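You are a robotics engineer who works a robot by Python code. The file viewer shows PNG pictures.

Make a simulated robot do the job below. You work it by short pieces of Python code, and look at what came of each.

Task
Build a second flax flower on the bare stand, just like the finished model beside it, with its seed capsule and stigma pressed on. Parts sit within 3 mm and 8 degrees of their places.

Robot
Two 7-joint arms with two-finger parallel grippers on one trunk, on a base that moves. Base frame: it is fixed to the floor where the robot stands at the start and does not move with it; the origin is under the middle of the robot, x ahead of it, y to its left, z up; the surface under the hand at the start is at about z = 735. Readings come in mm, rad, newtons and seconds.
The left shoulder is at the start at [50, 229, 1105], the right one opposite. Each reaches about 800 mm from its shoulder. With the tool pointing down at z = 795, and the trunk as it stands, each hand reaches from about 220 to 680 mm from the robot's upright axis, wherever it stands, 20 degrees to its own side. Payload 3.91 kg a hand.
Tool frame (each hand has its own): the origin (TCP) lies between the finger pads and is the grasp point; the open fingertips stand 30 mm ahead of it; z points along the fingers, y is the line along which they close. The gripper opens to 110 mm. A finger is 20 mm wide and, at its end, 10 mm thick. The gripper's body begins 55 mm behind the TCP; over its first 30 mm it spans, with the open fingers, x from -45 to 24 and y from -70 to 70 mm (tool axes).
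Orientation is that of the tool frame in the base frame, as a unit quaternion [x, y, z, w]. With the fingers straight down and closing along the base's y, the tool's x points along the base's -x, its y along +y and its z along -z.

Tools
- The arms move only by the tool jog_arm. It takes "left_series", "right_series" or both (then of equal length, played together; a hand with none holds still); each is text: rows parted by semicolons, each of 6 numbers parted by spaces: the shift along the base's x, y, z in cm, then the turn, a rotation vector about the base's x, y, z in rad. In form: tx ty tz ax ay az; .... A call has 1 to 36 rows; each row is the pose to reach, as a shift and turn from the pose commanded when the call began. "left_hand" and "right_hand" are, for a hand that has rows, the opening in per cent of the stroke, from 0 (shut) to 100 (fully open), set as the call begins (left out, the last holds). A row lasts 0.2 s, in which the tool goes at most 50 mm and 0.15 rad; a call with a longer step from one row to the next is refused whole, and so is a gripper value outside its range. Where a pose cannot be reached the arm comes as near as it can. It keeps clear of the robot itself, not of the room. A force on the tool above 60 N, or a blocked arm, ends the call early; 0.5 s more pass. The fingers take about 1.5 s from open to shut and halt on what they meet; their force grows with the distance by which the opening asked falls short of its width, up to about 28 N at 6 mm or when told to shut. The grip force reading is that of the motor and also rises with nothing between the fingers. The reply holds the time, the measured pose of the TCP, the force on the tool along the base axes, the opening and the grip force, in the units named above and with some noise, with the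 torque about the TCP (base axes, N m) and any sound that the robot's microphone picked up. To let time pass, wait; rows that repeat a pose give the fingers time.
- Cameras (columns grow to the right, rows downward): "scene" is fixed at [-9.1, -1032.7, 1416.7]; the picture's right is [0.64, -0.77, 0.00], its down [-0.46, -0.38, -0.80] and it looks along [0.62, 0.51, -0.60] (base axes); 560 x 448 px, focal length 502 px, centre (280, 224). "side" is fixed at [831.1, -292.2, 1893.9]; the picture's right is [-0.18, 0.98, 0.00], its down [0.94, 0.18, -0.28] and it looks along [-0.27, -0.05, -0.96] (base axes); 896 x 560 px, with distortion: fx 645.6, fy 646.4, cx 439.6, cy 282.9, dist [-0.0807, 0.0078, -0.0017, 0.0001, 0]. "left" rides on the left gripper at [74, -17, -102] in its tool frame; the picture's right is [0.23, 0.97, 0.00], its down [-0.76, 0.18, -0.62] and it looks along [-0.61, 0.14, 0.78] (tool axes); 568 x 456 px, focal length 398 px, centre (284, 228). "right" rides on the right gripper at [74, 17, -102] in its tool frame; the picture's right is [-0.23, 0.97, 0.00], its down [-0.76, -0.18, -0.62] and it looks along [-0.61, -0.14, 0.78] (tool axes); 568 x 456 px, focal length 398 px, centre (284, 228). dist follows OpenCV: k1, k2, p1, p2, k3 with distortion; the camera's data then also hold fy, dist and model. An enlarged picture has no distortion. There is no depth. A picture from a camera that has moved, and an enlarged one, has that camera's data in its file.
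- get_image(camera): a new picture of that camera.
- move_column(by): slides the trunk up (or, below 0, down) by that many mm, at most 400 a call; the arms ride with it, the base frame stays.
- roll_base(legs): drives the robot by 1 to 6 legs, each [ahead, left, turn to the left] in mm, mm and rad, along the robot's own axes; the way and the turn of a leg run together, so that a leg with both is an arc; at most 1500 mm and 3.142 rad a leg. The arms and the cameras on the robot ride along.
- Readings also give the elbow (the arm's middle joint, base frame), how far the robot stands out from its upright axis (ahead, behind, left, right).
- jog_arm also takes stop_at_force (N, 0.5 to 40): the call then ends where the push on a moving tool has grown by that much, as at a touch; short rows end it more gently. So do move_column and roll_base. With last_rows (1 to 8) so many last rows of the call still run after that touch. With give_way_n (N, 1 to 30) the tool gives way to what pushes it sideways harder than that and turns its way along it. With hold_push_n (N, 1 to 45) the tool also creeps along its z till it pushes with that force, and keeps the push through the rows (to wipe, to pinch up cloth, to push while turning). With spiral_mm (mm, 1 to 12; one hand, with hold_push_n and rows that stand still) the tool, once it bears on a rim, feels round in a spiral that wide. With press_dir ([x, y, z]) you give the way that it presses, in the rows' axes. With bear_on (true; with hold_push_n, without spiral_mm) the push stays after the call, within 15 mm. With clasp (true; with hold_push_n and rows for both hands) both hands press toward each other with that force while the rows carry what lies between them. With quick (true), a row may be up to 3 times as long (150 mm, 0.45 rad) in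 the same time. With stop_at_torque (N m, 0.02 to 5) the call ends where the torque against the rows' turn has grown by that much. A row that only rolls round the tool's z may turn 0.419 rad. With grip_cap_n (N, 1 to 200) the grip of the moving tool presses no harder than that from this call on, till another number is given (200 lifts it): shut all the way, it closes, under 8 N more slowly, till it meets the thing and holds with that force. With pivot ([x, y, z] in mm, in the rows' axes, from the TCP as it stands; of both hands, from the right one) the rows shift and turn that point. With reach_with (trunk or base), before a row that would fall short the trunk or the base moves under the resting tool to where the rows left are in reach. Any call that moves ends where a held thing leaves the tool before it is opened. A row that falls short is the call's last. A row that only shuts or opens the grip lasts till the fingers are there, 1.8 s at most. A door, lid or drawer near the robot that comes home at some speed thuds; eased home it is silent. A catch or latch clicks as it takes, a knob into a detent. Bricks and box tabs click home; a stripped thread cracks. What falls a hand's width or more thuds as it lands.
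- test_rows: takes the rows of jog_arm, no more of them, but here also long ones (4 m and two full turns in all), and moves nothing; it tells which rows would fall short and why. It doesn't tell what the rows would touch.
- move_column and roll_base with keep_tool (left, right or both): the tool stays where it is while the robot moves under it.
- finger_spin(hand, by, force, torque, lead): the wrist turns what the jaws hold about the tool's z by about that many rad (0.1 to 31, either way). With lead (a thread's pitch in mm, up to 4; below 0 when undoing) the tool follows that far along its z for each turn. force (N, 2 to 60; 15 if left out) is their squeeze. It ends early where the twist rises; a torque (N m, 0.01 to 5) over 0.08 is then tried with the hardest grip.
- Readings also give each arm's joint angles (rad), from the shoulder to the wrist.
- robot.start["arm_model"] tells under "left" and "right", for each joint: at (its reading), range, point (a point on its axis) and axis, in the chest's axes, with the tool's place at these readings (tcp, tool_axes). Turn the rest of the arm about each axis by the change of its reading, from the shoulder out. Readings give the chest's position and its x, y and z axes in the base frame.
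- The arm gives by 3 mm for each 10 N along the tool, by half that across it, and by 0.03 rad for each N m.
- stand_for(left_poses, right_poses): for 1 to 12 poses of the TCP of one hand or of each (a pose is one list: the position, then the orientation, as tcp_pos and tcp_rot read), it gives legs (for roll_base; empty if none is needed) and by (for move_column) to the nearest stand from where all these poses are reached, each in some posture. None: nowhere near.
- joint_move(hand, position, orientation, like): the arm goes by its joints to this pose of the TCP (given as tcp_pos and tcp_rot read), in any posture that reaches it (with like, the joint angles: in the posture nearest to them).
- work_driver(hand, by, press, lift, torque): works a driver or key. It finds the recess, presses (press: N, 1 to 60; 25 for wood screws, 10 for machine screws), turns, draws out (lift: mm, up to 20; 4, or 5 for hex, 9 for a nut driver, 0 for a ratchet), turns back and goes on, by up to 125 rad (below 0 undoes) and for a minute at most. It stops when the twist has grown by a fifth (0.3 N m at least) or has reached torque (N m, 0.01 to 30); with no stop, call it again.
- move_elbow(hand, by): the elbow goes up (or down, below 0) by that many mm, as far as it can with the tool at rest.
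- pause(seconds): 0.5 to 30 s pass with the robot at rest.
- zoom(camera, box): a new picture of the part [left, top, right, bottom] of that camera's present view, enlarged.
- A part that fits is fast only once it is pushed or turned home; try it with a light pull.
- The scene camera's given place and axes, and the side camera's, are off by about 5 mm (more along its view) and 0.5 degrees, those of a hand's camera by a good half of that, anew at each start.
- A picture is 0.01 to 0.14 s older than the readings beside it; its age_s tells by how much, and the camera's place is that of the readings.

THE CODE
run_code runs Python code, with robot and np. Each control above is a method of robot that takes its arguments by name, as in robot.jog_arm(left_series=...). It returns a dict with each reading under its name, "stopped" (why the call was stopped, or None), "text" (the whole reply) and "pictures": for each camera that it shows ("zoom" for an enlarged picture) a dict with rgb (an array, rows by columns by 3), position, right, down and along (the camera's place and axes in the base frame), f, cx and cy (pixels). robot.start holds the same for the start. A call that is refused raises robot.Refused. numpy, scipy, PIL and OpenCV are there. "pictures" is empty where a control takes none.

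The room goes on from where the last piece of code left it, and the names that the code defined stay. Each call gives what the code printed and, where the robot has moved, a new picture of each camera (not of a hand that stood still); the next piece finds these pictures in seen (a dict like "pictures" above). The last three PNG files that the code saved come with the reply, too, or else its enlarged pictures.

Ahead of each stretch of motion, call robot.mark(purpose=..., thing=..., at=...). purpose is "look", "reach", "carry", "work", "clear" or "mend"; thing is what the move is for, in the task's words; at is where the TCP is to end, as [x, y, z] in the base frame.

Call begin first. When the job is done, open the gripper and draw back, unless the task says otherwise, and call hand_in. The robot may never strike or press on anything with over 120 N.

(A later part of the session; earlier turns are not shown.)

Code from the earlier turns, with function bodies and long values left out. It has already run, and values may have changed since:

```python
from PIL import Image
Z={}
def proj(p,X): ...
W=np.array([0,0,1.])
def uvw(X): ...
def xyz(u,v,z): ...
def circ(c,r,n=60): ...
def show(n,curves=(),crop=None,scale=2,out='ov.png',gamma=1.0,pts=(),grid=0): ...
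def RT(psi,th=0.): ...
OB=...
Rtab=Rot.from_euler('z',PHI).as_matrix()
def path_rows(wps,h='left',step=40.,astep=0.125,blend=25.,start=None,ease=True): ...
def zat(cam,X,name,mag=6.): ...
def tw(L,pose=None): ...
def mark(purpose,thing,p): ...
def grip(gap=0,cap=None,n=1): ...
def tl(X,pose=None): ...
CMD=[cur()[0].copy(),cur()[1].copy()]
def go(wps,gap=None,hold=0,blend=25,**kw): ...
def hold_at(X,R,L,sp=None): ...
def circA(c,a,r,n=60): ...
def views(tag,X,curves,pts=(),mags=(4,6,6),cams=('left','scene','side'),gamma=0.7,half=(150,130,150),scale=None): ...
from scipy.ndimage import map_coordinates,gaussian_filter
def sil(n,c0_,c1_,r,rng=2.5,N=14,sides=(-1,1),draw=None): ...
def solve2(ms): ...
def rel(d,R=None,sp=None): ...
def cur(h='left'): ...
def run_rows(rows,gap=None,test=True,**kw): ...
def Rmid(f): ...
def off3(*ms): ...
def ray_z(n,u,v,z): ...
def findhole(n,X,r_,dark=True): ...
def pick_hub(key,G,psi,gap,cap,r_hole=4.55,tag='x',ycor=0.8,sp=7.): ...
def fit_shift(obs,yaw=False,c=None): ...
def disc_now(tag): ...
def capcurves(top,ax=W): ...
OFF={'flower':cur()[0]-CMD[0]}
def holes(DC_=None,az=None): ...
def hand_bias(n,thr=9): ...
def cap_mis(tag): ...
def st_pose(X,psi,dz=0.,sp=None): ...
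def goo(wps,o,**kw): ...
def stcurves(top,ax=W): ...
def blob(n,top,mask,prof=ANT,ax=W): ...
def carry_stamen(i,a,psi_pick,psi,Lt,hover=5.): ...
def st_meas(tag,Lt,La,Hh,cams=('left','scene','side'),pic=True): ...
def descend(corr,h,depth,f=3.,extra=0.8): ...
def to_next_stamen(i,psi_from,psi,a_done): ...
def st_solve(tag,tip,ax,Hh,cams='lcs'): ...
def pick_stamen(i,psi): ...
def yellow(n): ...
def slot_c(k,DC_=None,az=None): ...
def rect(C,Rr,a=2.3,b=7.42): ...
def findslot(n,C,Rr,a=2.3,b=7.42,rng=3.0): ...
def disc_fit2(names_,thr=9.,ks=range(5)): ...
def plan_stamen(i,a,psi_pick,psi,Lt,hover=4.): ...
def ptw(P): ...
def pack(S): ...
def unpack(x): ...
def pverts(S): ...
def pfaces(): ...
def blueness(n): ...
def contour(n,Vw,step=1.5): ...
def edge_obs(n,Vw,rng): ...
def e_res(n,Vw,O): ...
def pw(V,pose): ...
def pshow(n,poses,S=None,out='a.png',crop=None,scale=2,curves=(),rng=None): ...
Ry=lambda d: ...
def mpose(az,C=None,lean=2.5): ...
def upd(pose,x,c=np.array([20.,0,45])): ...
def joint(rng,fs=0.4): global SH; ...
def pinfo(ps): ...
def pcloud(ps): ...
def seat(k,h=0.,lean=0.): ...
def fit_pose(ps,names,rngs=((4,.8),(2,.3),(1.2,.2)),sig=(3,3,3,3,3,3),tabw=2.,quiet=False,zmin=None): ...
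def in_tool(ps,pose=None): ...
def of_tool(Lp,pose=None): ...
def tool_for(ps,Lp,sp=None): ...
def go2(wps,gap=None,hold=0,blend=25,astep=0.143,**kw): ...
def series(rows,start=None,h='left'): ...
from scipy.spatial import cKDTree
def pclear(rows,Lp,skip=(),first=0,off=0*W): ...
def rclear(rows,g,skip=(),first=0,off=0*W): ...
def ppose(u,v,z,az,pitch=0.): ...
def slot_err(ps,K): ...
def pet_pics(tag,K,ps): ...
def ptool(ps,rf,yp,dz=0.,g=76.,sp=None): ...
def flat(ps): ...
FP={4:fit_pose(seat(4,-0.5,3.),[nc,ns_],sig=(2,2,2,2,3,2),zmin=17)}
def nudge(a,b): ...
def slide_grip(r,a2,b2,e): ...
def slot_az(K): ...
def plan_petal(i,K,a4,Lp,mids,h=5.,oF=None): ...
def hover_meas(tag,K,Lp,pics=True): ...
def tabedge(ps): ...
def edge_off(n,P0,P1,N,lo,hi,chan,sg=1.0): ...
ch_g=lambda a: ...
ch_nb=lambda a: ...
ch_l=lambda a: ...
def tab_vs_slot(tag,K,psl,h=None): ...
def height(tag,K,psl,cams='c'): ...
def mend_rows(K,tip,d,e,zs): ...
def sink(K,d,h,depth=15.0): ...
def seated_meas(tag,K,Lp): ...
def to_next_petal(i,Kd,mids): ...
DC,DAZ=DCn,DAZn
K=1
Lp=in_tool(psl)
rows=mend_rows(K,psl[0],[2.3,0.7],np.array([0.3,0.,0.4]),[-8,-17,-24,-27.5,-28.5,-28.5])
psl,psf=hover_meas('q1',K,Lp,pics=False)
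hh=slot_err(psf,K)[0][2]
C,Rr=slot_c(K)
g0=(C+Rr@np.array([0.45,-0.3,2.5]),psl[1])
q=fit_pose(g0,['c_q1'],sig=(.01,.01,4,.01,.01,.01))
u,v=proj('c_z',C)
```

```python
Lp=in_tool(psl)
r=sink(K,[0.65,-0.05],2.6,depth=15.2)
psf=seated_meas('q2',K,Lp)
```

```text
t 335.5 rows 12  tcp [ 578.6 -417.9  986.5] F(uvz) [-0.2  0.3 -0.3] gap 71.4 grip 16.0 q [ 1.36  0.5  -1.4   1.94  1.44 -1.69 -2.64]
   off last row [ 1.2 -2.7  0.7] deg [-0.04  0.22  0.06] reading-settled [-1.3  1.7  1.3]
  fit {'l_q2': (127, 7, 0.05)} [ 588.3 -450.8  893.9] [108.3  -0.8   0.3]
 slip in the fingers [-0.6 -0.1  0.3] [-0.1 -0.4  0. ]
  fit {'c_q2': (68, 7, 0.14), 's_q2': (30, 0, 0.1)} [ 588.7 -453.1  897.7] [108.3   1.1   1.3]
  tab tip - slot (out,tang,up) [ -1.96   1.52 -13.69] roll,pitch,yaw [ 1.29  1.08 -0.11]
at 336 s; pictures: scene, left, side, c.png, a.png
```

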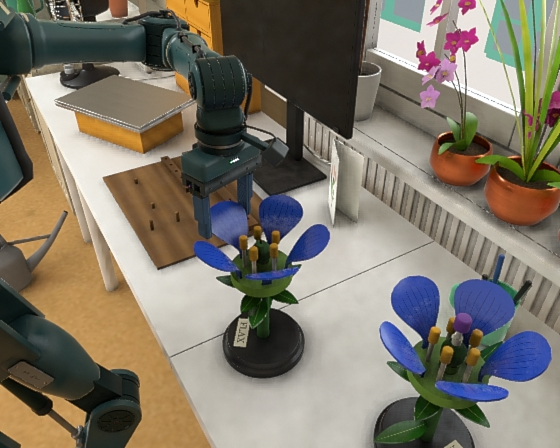

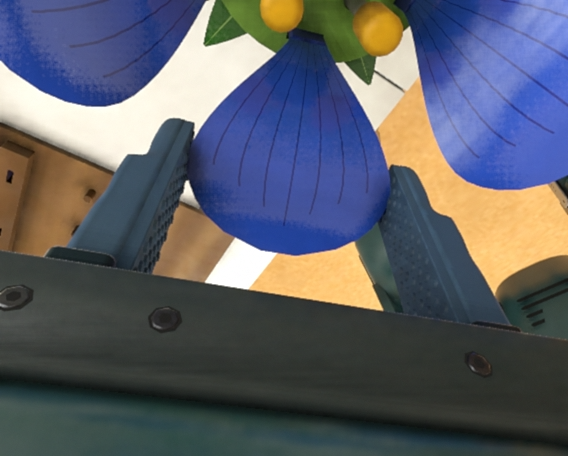

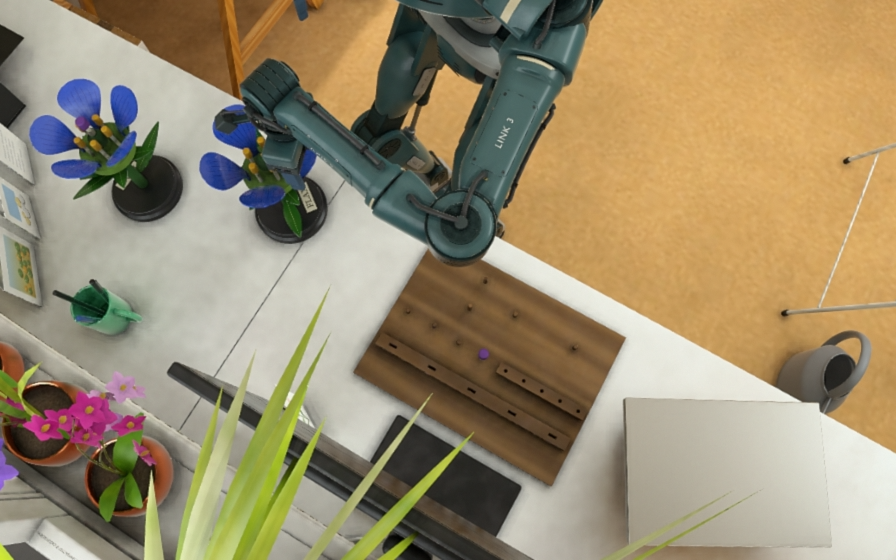

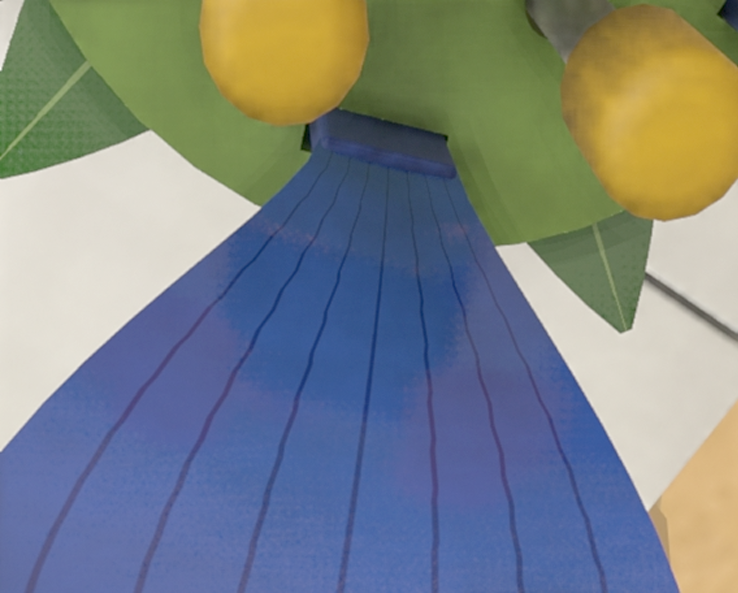

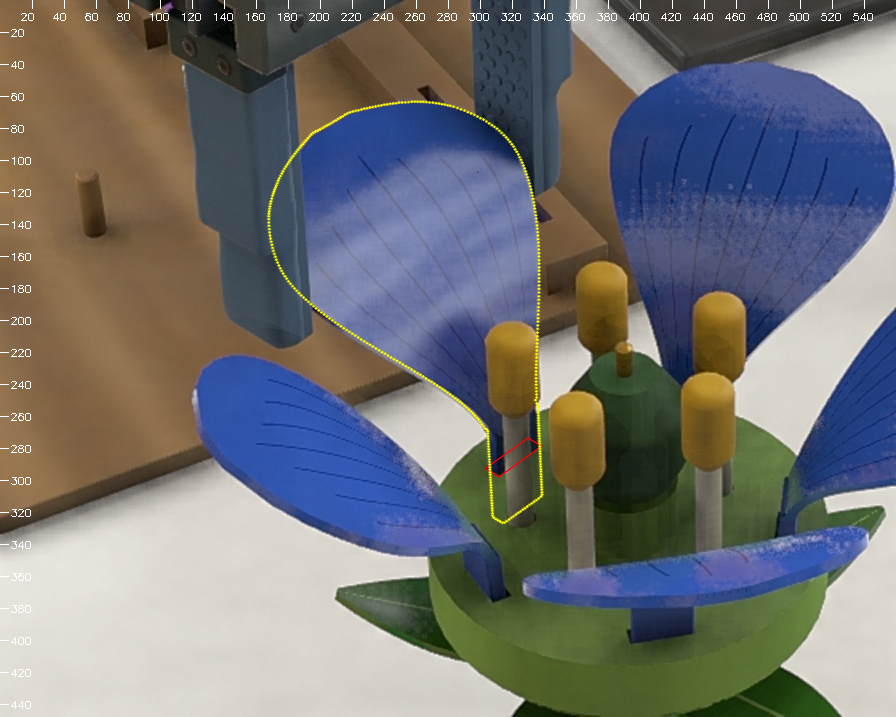

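```python
SG=xyz(673.9,-27.6,782)
def sgcurves(top,ax=W): return [circA(top-h*ax,ax,rr) for h,rr in ((2,9),(14,9),(29,5.5),(40,5.5))]
zat('side',SG,'s_sg',6);u,v=proj('s_sg',SG);show('s_sg',sgcurves(SG),crop=(int(u-70),int(v-60),int(u+70),int(v+80)),scale=5,out='a.png',grid=10,gamma=0.7)
u,v=proj('c_r1',SG);show('c_r1',sgcurves(SG),crop=(int(u-60),int(v-25),int(u+60),min(int(v+115),448)),scale=6,out='b.png',grid=10,gamma=0.7)
MT=xyz(705.6,-761,998.5);zat('scene',MT-25*W,'c_mt',6);show('c_mt',sgcurves(MT),crop=(160,90,400,370),scale=3,out='c.png',grid=20,gamma=0.7)
```

```text
at 336 s; pictures: a.png, b.png, c.png
```

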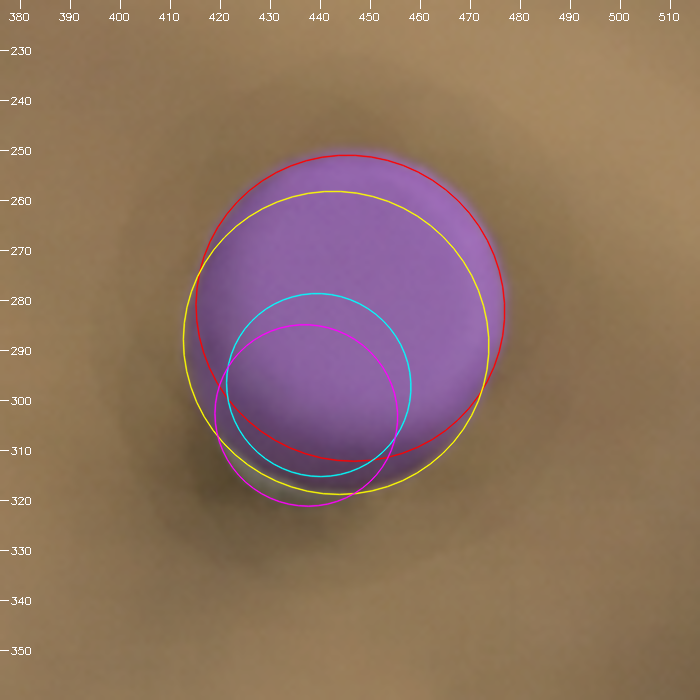

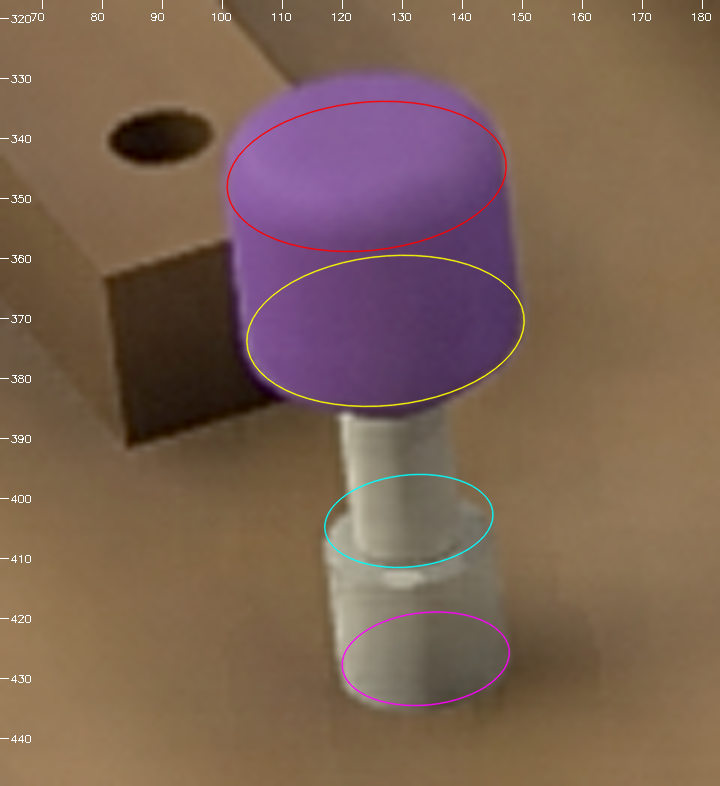

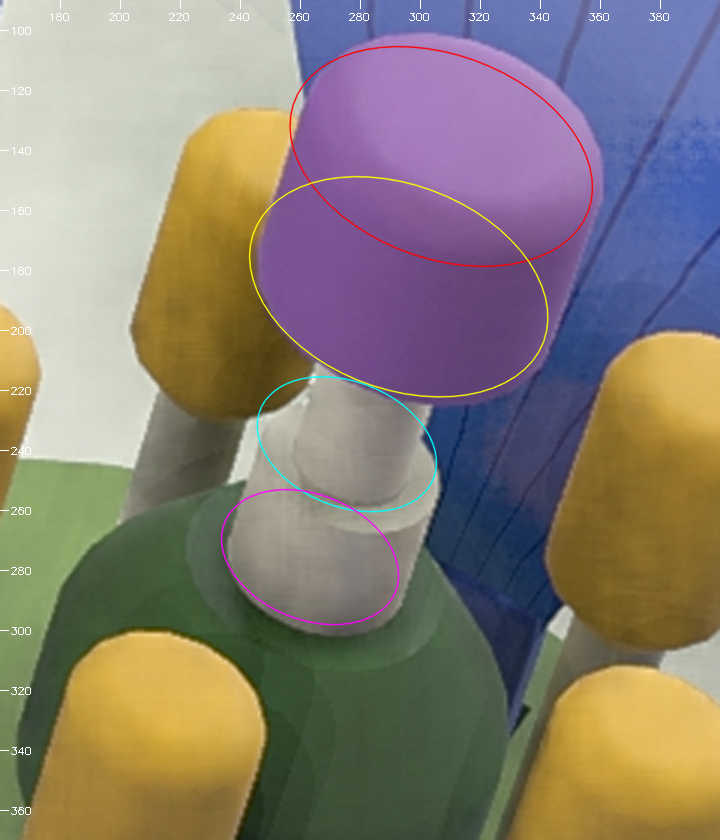

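```python
SG=xyz(673.8,-27.5,784)
SGP=((0,6.3),(1,8.1),(3,9),(15.3,9),(17,8.1),(18,6.3))
def sgcurves(top,ax=W): return [circA(top-h*ax,ax,rr) for h,rr in ((3,9),(15.3,9),(32.4,5.5),(42.2,5.5))]
def purple(n):
    a=gaussian_filter(np.asarray(Z[n]['rgb'],float),(.7,.7,0));return (a[...,2]>1.25*a[...,1])&(a[...,0]>1.15*a[...,1])&(a[...,0]>0.55*a[...,2])
print(blob('s_sg',SG,purple('s_sg'),SGP),blob('c_r1',SG,purple('c_r1'),SGP))
mark('clear','petal',CMD[0]-30*CMD[1][:,2])
r=grip(80);OB['fp1']=pcloud(seat(1,-0.6,3.3))
Rs_=RT(-168);gp=SG+11*W
wp=[rel(-24*CMD[1][:,2],sp=14.),rel(-48*CMD[1][:,2]),(xyz(620,-260,990),RT(-222)),(xyz(670,-50,880),RT(-172)),(gp+36*W-OFF['tray'],Rs_,25.)]
rows=path_rows(wp,start=CMD,astep=0.139);cl=rclear(rows,80,('tray',),2,OFF['flower']);print(len(rows),cl);assert cl[0][0]>8
mark('reach','stigma',gp)
r=run_rows(rows+rows[-1:]);assert r is not None
zat('scene',DC+40*W,'c_q3',3.2);zat('side',DC+40*W,'s_q3',5.)
for k in range(5):
    FP[k]=fit_pose(FP.get(k,seat(k,-0.6,3.)),['c_q3','s_q3'],sig=(2,2,2,2,3,2),zmin=17,quiet=True);slot_err(FP[k],k);OB['fp%d'%k]=pcloud(FP[k])
pshow('s_q3',list(FP.values()),out='a.png',scale=1)
zat('left',SG-15*W,'l_s0',2.5);b,ar=blob('l_s0',SG,purple('l_s0'),SGP);print(uvw(b),ar,tl(SG+b).round(1));show('l_s0',sgcurves(SG+b),out='b.png',scale=1.5)
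```

```text
(array([-0.1558768 , -0.05463195,  0.        ]), np.float64(0.98)) (array([-0.50575164, -0.20693812,  0.        ]), np.float64(1.03))
t 336.1 stopped None tcp [ 577.2 -416.2  987.8] F [0.3, -0.4, 0.1] gap 80.3 grip 0.0 q [ 1.36  0.5  -1.4   1.94  1.44 -1.69 -2.64]
17 [(12.0, 4, 'fp1', 'tip'), (27.0, 2, 'fp0', 'tip'), (31.5, 2, 'fp2', 'tip'), (35.6, 16, 'stig', 'tip')]
t 339.9 rows 18  tcp [674.6 -28.6 832. ] F(uvz) [ 0.4 -0.4  0.9] gap 80.3 grip 0.1 q [ 0.93  1.46 -1.45  1.77  1.39 -1.08 -2.23]
   off last row [ 2.  -2.1  1.5] deg [0.12 0.09 0.08] reading-settled [-1.3 -1.6  0.7]
  tab tip - slot (out,tang,up) [ -0.18  -0.36 -15.51] roll,pitch,yaw [ 0.01  3.23 -0.63]
  tab tip - slot (out,tang,up) [ -0.15  -0.36 -15.34] roll,pitch,yaw [-0.17  3.22 -0.03]
  tab tip - slot (out,tang,up) [ -0.09  -0.07 -15.57] roll,pitch,yaw [ 0.23  3.1  -0.97]
  tab tip - slot (out,tang,up) [ -0.12   0.08 -15.98] roll,pitch,yaw [-0.01  3.08 -0.26]
  tab tip - slot (out,tang,up) [ -0.2   -0.65 -15.63] roll,pitch,yaw [-0.11  3.22 -0.23]
[ 0.1 -0.3  0. ] 1.0 [-0.5 -0.8 48. ]
at 340 s; pictures: scene, left, side, a.png, b.png
```

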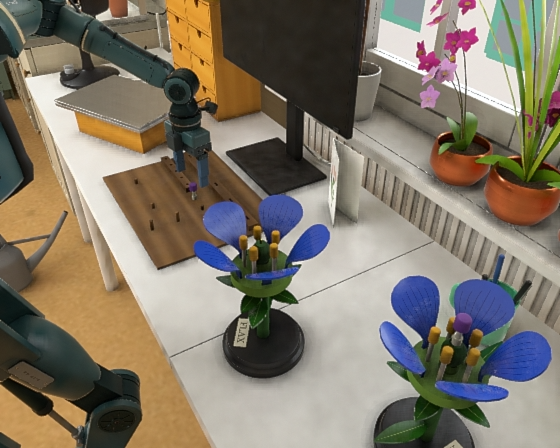

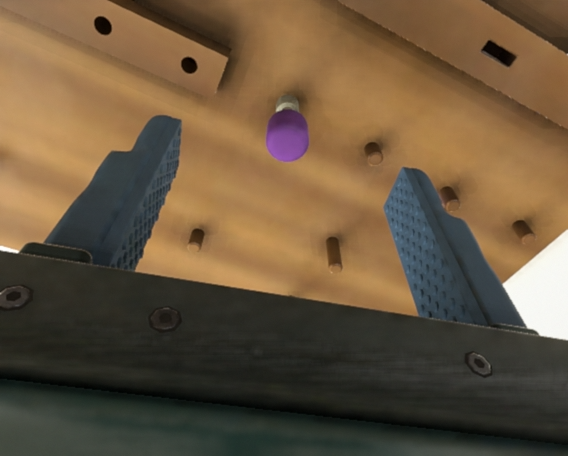

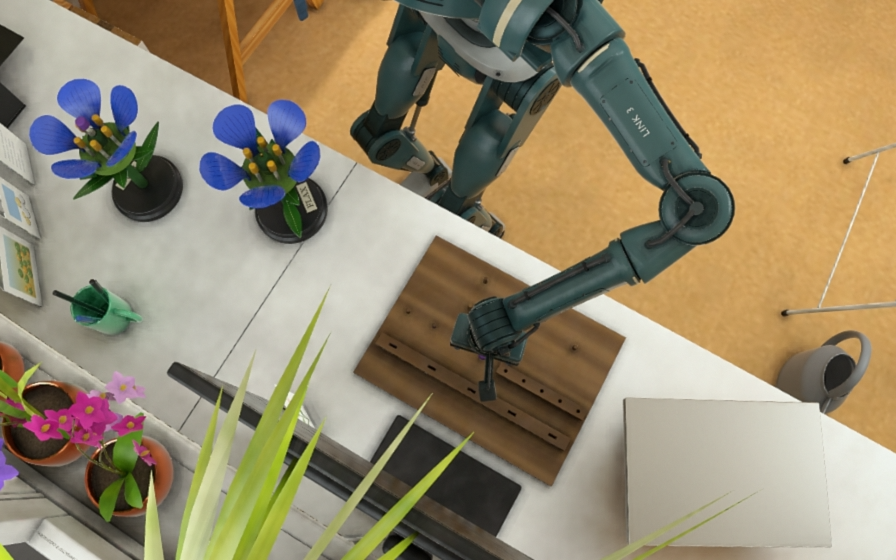

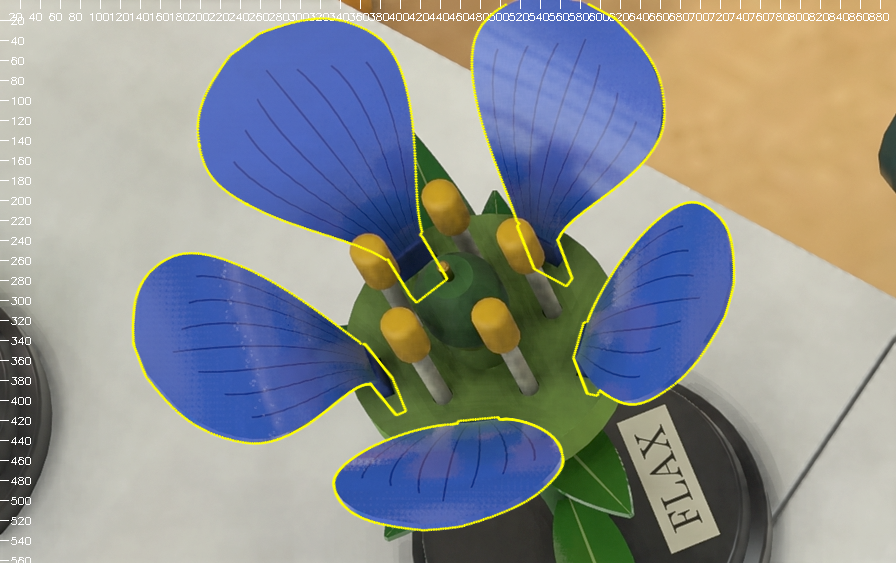

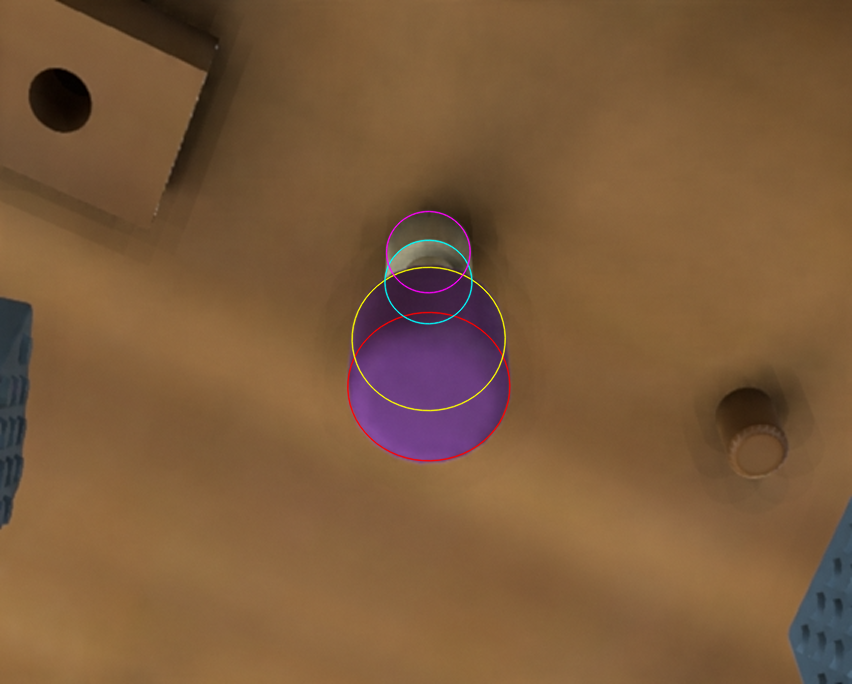

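```python
p,R=cur();d=R@(tl(SG+b)-np.array([0,0,10.]))
r=go([rel(d,sp=11.)],blend=12,hold=1,gap=30,stop_at_force=4)
zat('left',SG-15*W,'l_s1',2.5);b,ar=blob('l_s1',SG,purple('l_s1'),SGP);Ls=tl(SG+b);print('head in tool',Ls.round(1),ar)
show('l_s1',sgcurves(SG+b),out='a.png',scale=1.3)
assert not r['stopped'] and np.abs(Ls-[0,0,10]).max()<3
r=run_rows([rel(R@np.array([Ls[0]*(abs(Ls[0])>1.2),Ls[1],0]))]*3,gap=0,grip_cap_n=28,test=False)
if r['left_grasp_force']<18: r=grip(0)
Ls=np.array([Ls[0]*(abs(Ls[0])<=1.2),0,Ls[2]])
zat('left',SG-15*W,'l_s2',2.5);show('l_s2',sgcurves(tw(Ls)),out='b.png',scale=1.3)
PIN=DC+(965.2-DC[2])*W
zat('scene',PIN,'c_pin',6);zat('side',PIN,'s_pin',6)
ims=[]
for n in ('c_pin','s_pin'):
    u,v=proj(n,PIN-4*W);ims.append(show(n,[circ(PIN,2),circ(PIN-8.2*W,2),circ(PIN-8.2*W,8)],crop=(int(u-45),int(v-45),int(u+45),int(v+45)),scale=6,grid=10,gamma=0.7,out=None))
    print(sil(n,PIN-7*W,PIN-1.5*W,2.0,rng=1.5))
Image.fromarray(np.hstack(ims)).save('c.png')
```

```text
t 341.9 rows 6  tcp [674.  -27.2 791.6] F(uvz) [ 0.2 -0.   0. ] gap 29.8 grip 0.1 q [ 0.87  1.4  -1.48  1.69  1.36 -1.   -2.24]
   off last row [ 2.1 -1.4 -0.9] deg [0.12 0.2  0.1 ] reading-settled [-1.2 -2.2  0.8]
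head in tool [ 1.6 -0.1  7.6] 0.98
t 342.5 rows 3  tcp [674.9 -27.6 794.3] F(uvz) [-0.3 -0.3  1. ] gap 16.4 grip 28.1 q [ 0.87  1.4  -1.48  1.68  1.37 -1.   -2.24]
   off last row [ 1.5 -2.3  1.8] deg [0.22 0.38 0.09] reading-settled [-1.2 -0.3  0. ]
(array([ 0.67396018, -0.73876767,  0.        ]), np.float64(0.2800000000000016), {-1: 0.38, 1: 0.18})
(array([-0.6530259 ,  0.75733558,  0.        ]), np.float64(-0.379999999999999), {-1: 0.3, 1: -1.06})
at 343 s; pictures: scene, left, side, a.png, b.png, c.png
```

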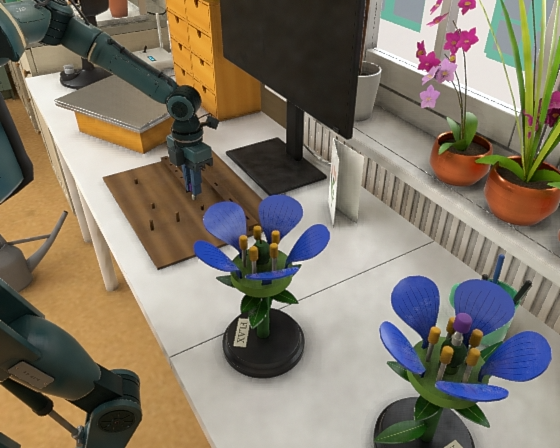

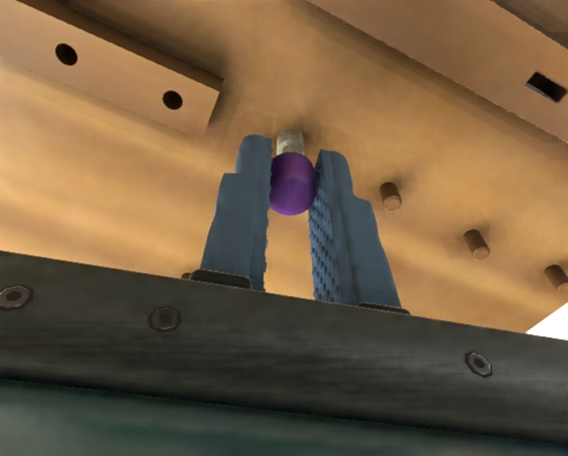

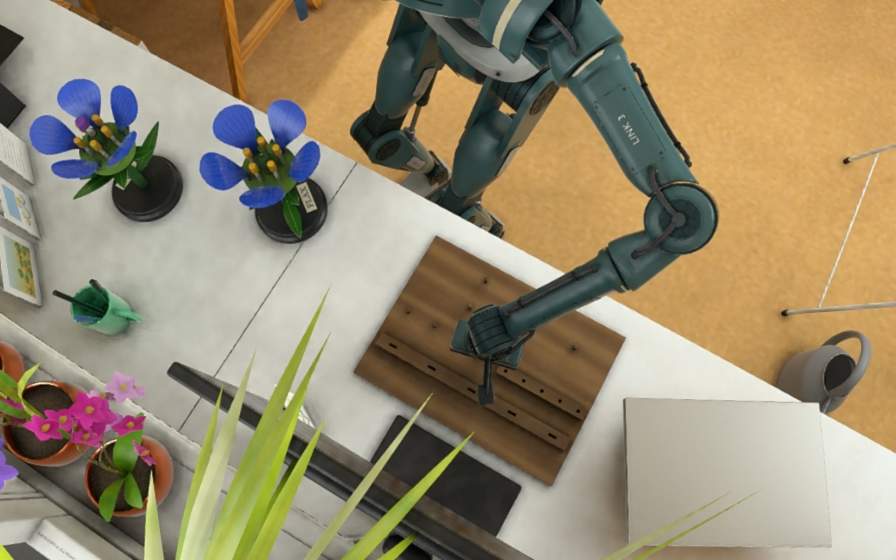

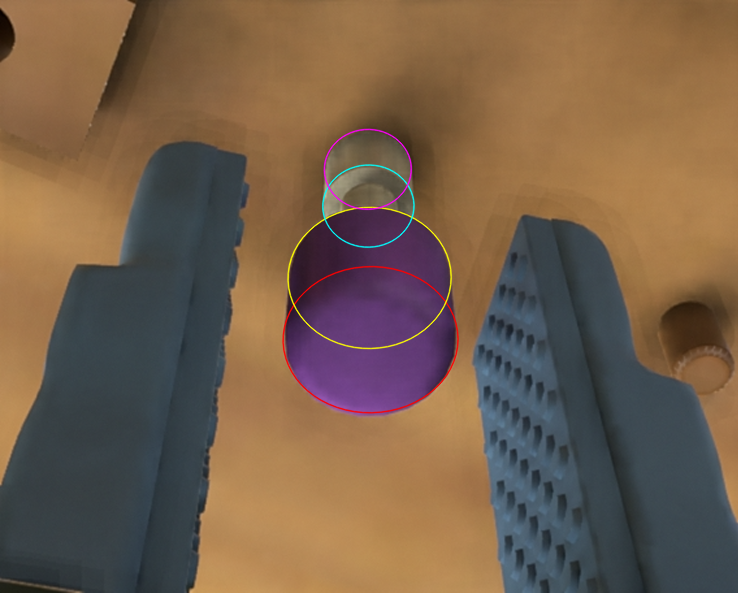

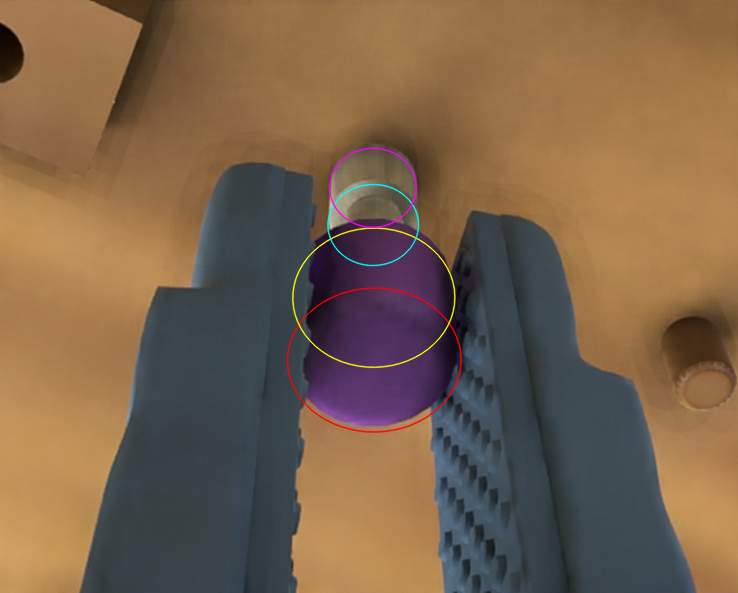

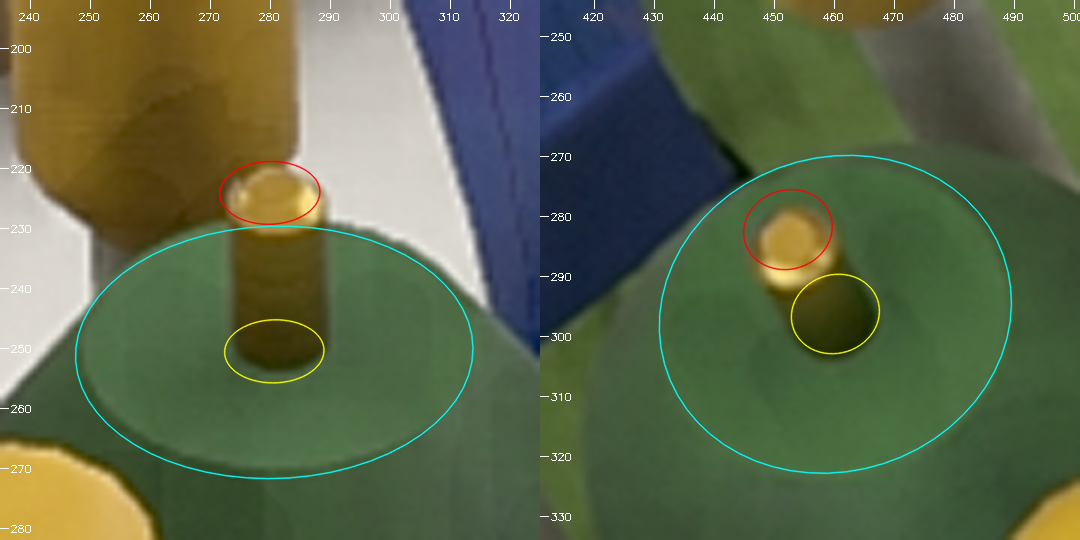

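```python
x,res=off3(('c_pin',PIN,1.0,-0.8),('s_pin',PIN,0.2,1.6));print(uvw(x),res)
PINm=PIN+x;print(uvw(PINm))
Ls=np.array([0,0,9.2]);Lsb=Ls+[0,0,42.2];OB.pop('stig',None);oF=OFF['flower']
Rf=RT(-200)
m=[hold_at(xyz(660,-130,870),RT(-176),Lsb),hold_at(xyz(622,-340,998),RT(-192),Lsb),hold_at(PINm+xyz(3,25,40),Rf,Lsb),hold_at(PINm+24*W,Rf,Lsb,22.),hold_at(PINm+4.5*W,Rf,Lsb,12.)]
wp=[rel(16*W,sp=8.),rel(50*W,sp=30.)]+[(w[0]-oF,)+tuple(w[1:]) for w in m]
rows=path_rows(wp,start=CMD)
tr={k:cKDTree(P) for k,P in OB.items() if k.startswith('f')}
P_s=np.array([(p+oF+R@Lsb)@Rtab for p,R in rows]);P_s=np.concatenate([P_s,(P_s[1:]+P_s[:-1])/2])
print(len(rows),{k:round(float(t.query(P_s)[0].min()-5.5),1) for k,t in tr.items()},rclear(rows,17,('tray',),3,oF))
assert min(t.query(P_s)[0].min() for k,t in tr.items() if k.startswith('fp'))>16
mark('carry','stigma onto the capsule',hold_at(PINm,Rf,Lsb)[0])
r=run_rows(rows+rows[-1:])
def sg_look(tag):
    top=tw(Ls);ax=-cur()[1][:,2];print('pred socket - pin',uvw(top-42.2*ax-PINm))
    views(tag,PINm,sgcurves(top,ax)[1:]+[circ(PINm,1.3),circ(PINm-8*W,2),circ(PINm-8*W,8)],mags=(4,6,6),half=(150,90,100));return top,ax
top,ax=sg_look('t0')
```

```text
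[ 0.4  0.3 -0.1] [-0.03  0.   -0.03  0.02]
[ 601.6 -485.6  965.1]
21 {'fdisc': 38.1, 'fcap': 0.6, 'fst3': 13.6, 'fst2': 14.1, 'fst1': 13.9, 'fst0': 13.3, 'fst4': 13.6, 'fp4': 49.8, 'fp0': 39.7, 'fp3': 50.4, 'fp2': 50.2, 'fp1': 23.2} [(23.5, 20, 'fst1', 'tip'), (23.5, 20, 'fst3', 'tip'), (23.5, 20, 'fst4', 'tip'), (24.6, 20, 'fst0', 'tip')]
t 347.0 rows 22  tcp [ 599.5 -487.1 1020.4] F(uvz) [ 0.2 -0.8 -0.3] gap 16.4 grip 28.1 q [ 1.46  0.28 -1.42  1.66  1.48 -1.7  -1.78]
   off last row [-0.  -3.7 -0.3] deg [-0.    0.21  0.3 ] reading-settled [ 0.7 -0.5  0.4]
pred socket - pin [-2.3 -1.5  3.9]
l_t0 crop None scale 2 mm/px 0.105
c_t0 crop (189, 133, 369, 313) scale 4 mm/px 0.240
s_t0 crop (352, 182, 552, 382) scale 4 mm/px 0.272
at 347 s; pictures: scene, left, side, v_left.png, v_scene.png, v_side.png
```

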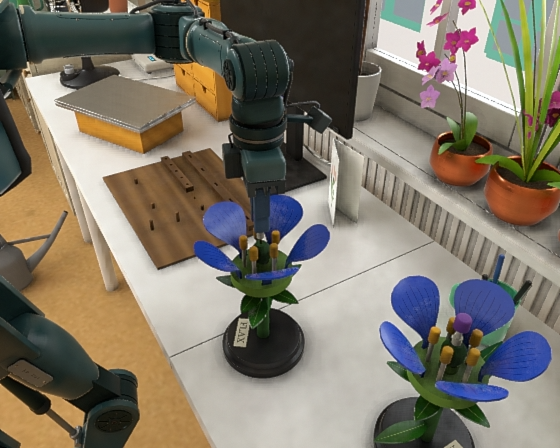

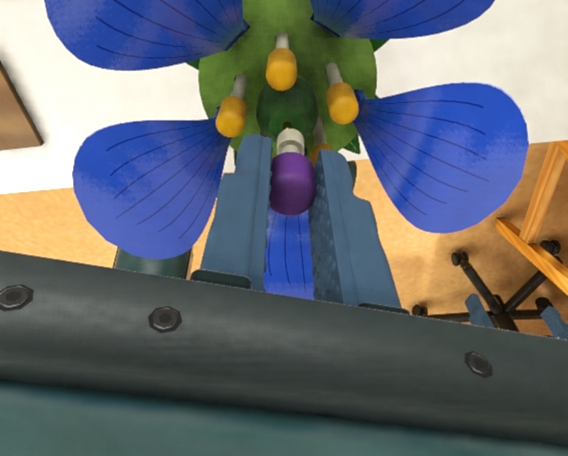

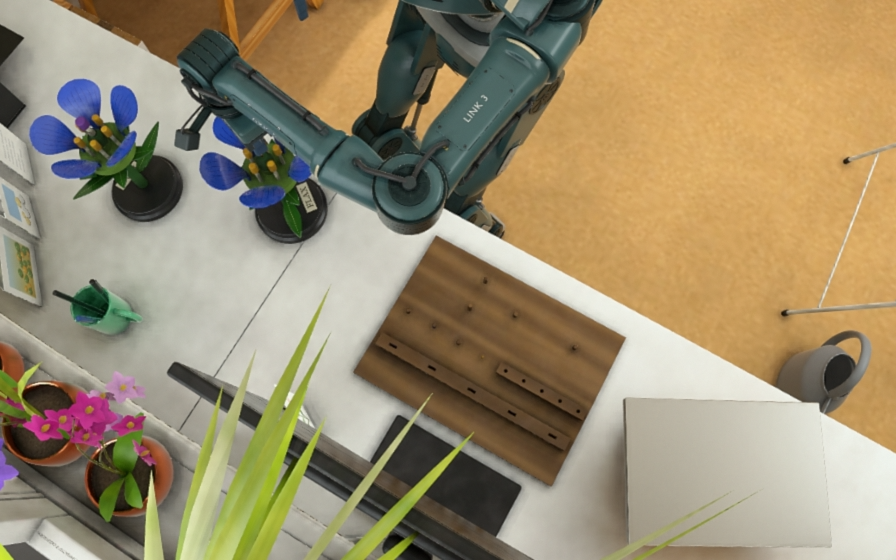

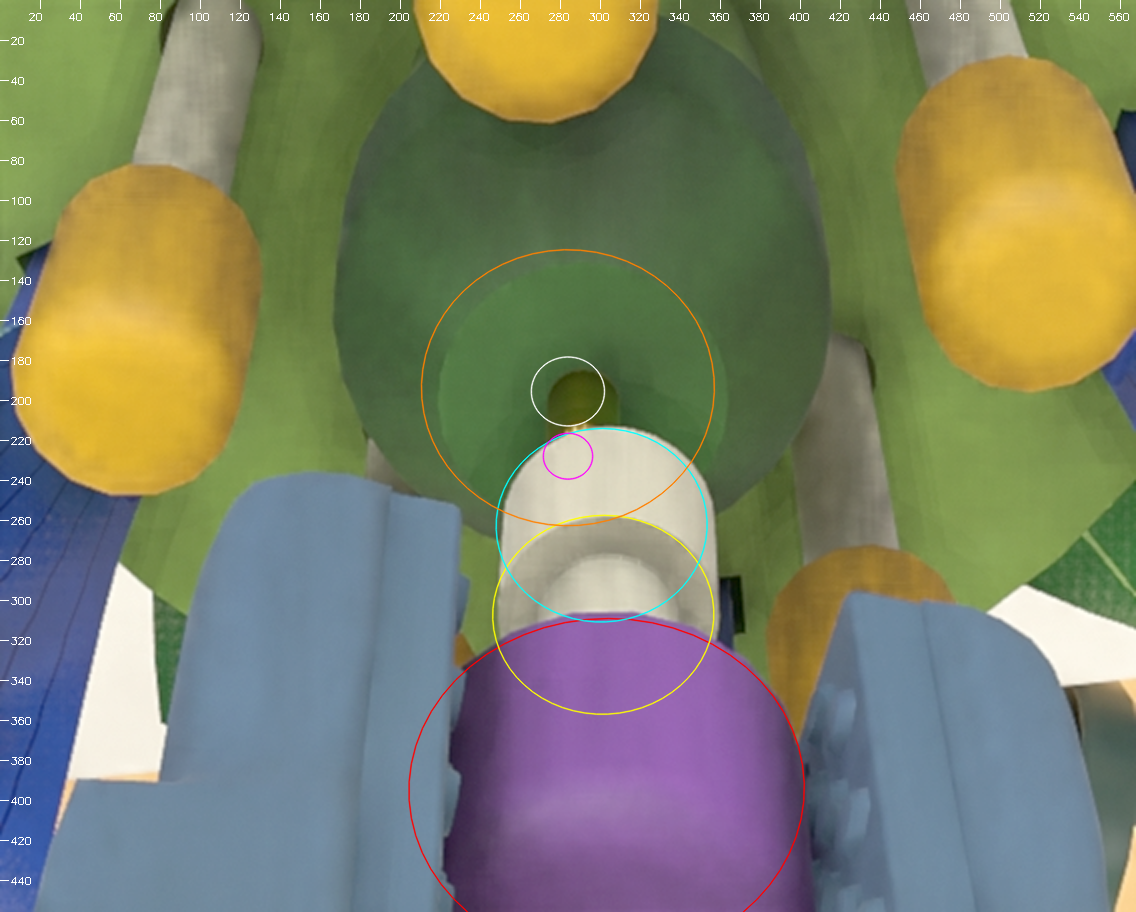

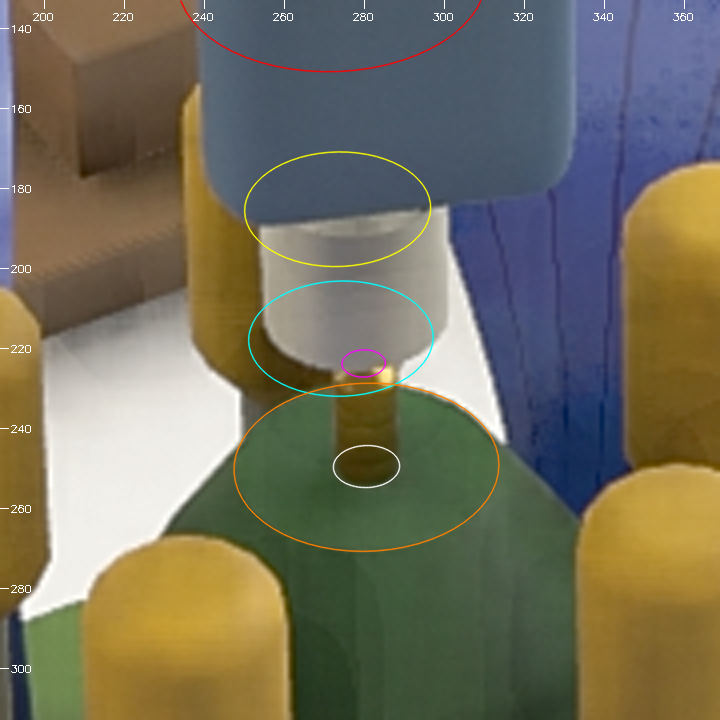

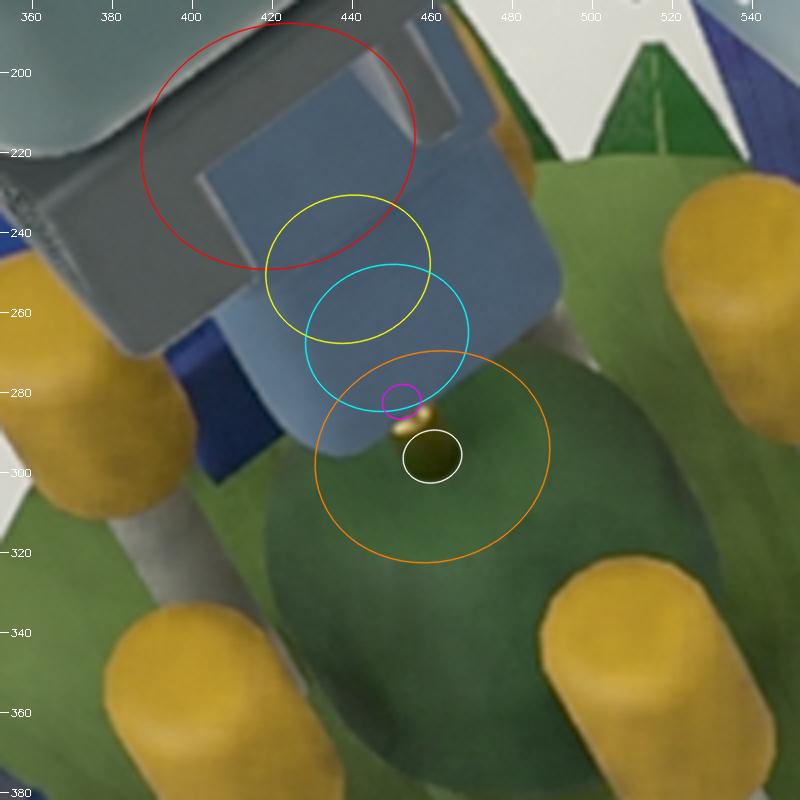

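```python
def sg_solve(tag,top,ax):
    bot=top-42.2*ax;ms=[]
    nl,nc='l_'+tag,'c_'+tag
    n1,o1,e1=sil(nl,bot+2*ax,bot+8*ax,5.5,rng=1.5);n1p,o1p,e1p=sil(nl,PINm-33*W,PINm-27*W,14.4,rng=2.5);n1q,o1q,e1q=sil(nl,PINm-8*W,PINm-6*W,2.0,rng=1.8)
    n2,o2,e2=sil(nc,bot+3*ax,bot+7*ax,5.5,rng=1.8);n2p,o2p,e2p=sil(nc,PINm-7.5*W,PINm-3*W,2.0,rng=1.0)
    print('hand',uvw(n1),e1,'capsule',e1p,'pin',e1q,' scene',uvw(n2),e2,'pin',e2p)
    a1=n1@(bot-PINm)+o1-o1p;a2=n2@(bot-PINm)+o2-o2p
    x,_=solve2([(n1,a1),(n2,a2)]);print('socket - pin: hand %.2f scene %.2f ->'%(a1,a2),np.round(x@Rtab,2));return x
x=sg_solve('t0',top,ax)
```

```text
hand [-0.1 -1.   0. ] {-1: 0.26, 1: 0.34} capsule {-1: 0.78, 1: 0.98} pin {-1: 0.92, 1: 0.72}  scene [ 0.9 -0.5 -0. ] {-1: 0.92, 1: 1.8} pin {-1: 0.24, 1: -0.12}
socket - pin: hand 1.12 scene -0.02 -> [-0.61 -1.07  0.  ]
at 347 s; pictures: none, as the robot has not moved
```

```python
c_=xyz(1.07,0.98,0);z0=CMD[0][2]
rows=[rel(c_+z*W) for z in (-1.2,-2.6,-3.6,-4.6,-5.6,-6.6,-7.8,-9,-10.2,-11.4,-12.5,-12.5)]
r=run_rows(rows,stop_at_force=5)
print('went',CMD[0][2]-z0,r.get('sound'))
top,ax=sg_look('t1')
```

```text
t 349.6 rows 12  tcp [ 602.6 -484.6 1009.1] F(uvz) [-0.1 -0.9 -0.1] gap 16.4 grip 27.4 q [ 1.44  0.29 -1.44  1.66  1.46 -1.68 -1.78]
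   off last row [ 2.1 -2.2  0.9] deg [-0.01  0.17  0.44] reading-settled [-1.4 -0.2  0.5]
went -12.5 None
pred socket - pin [ 0.9  1.  -7.4]
l_t1 crop None scale 2 mm/px 0.101
c_t1 crop (189, 133, 369, 313) scale 4 mm/px 0.240
s_t1 crop (352, 182, 552, 382) scale 4 mm/px 0.272
at 350 s; pictures: scene, left, side, v_left.png, v_scene.png, v_side.png
```

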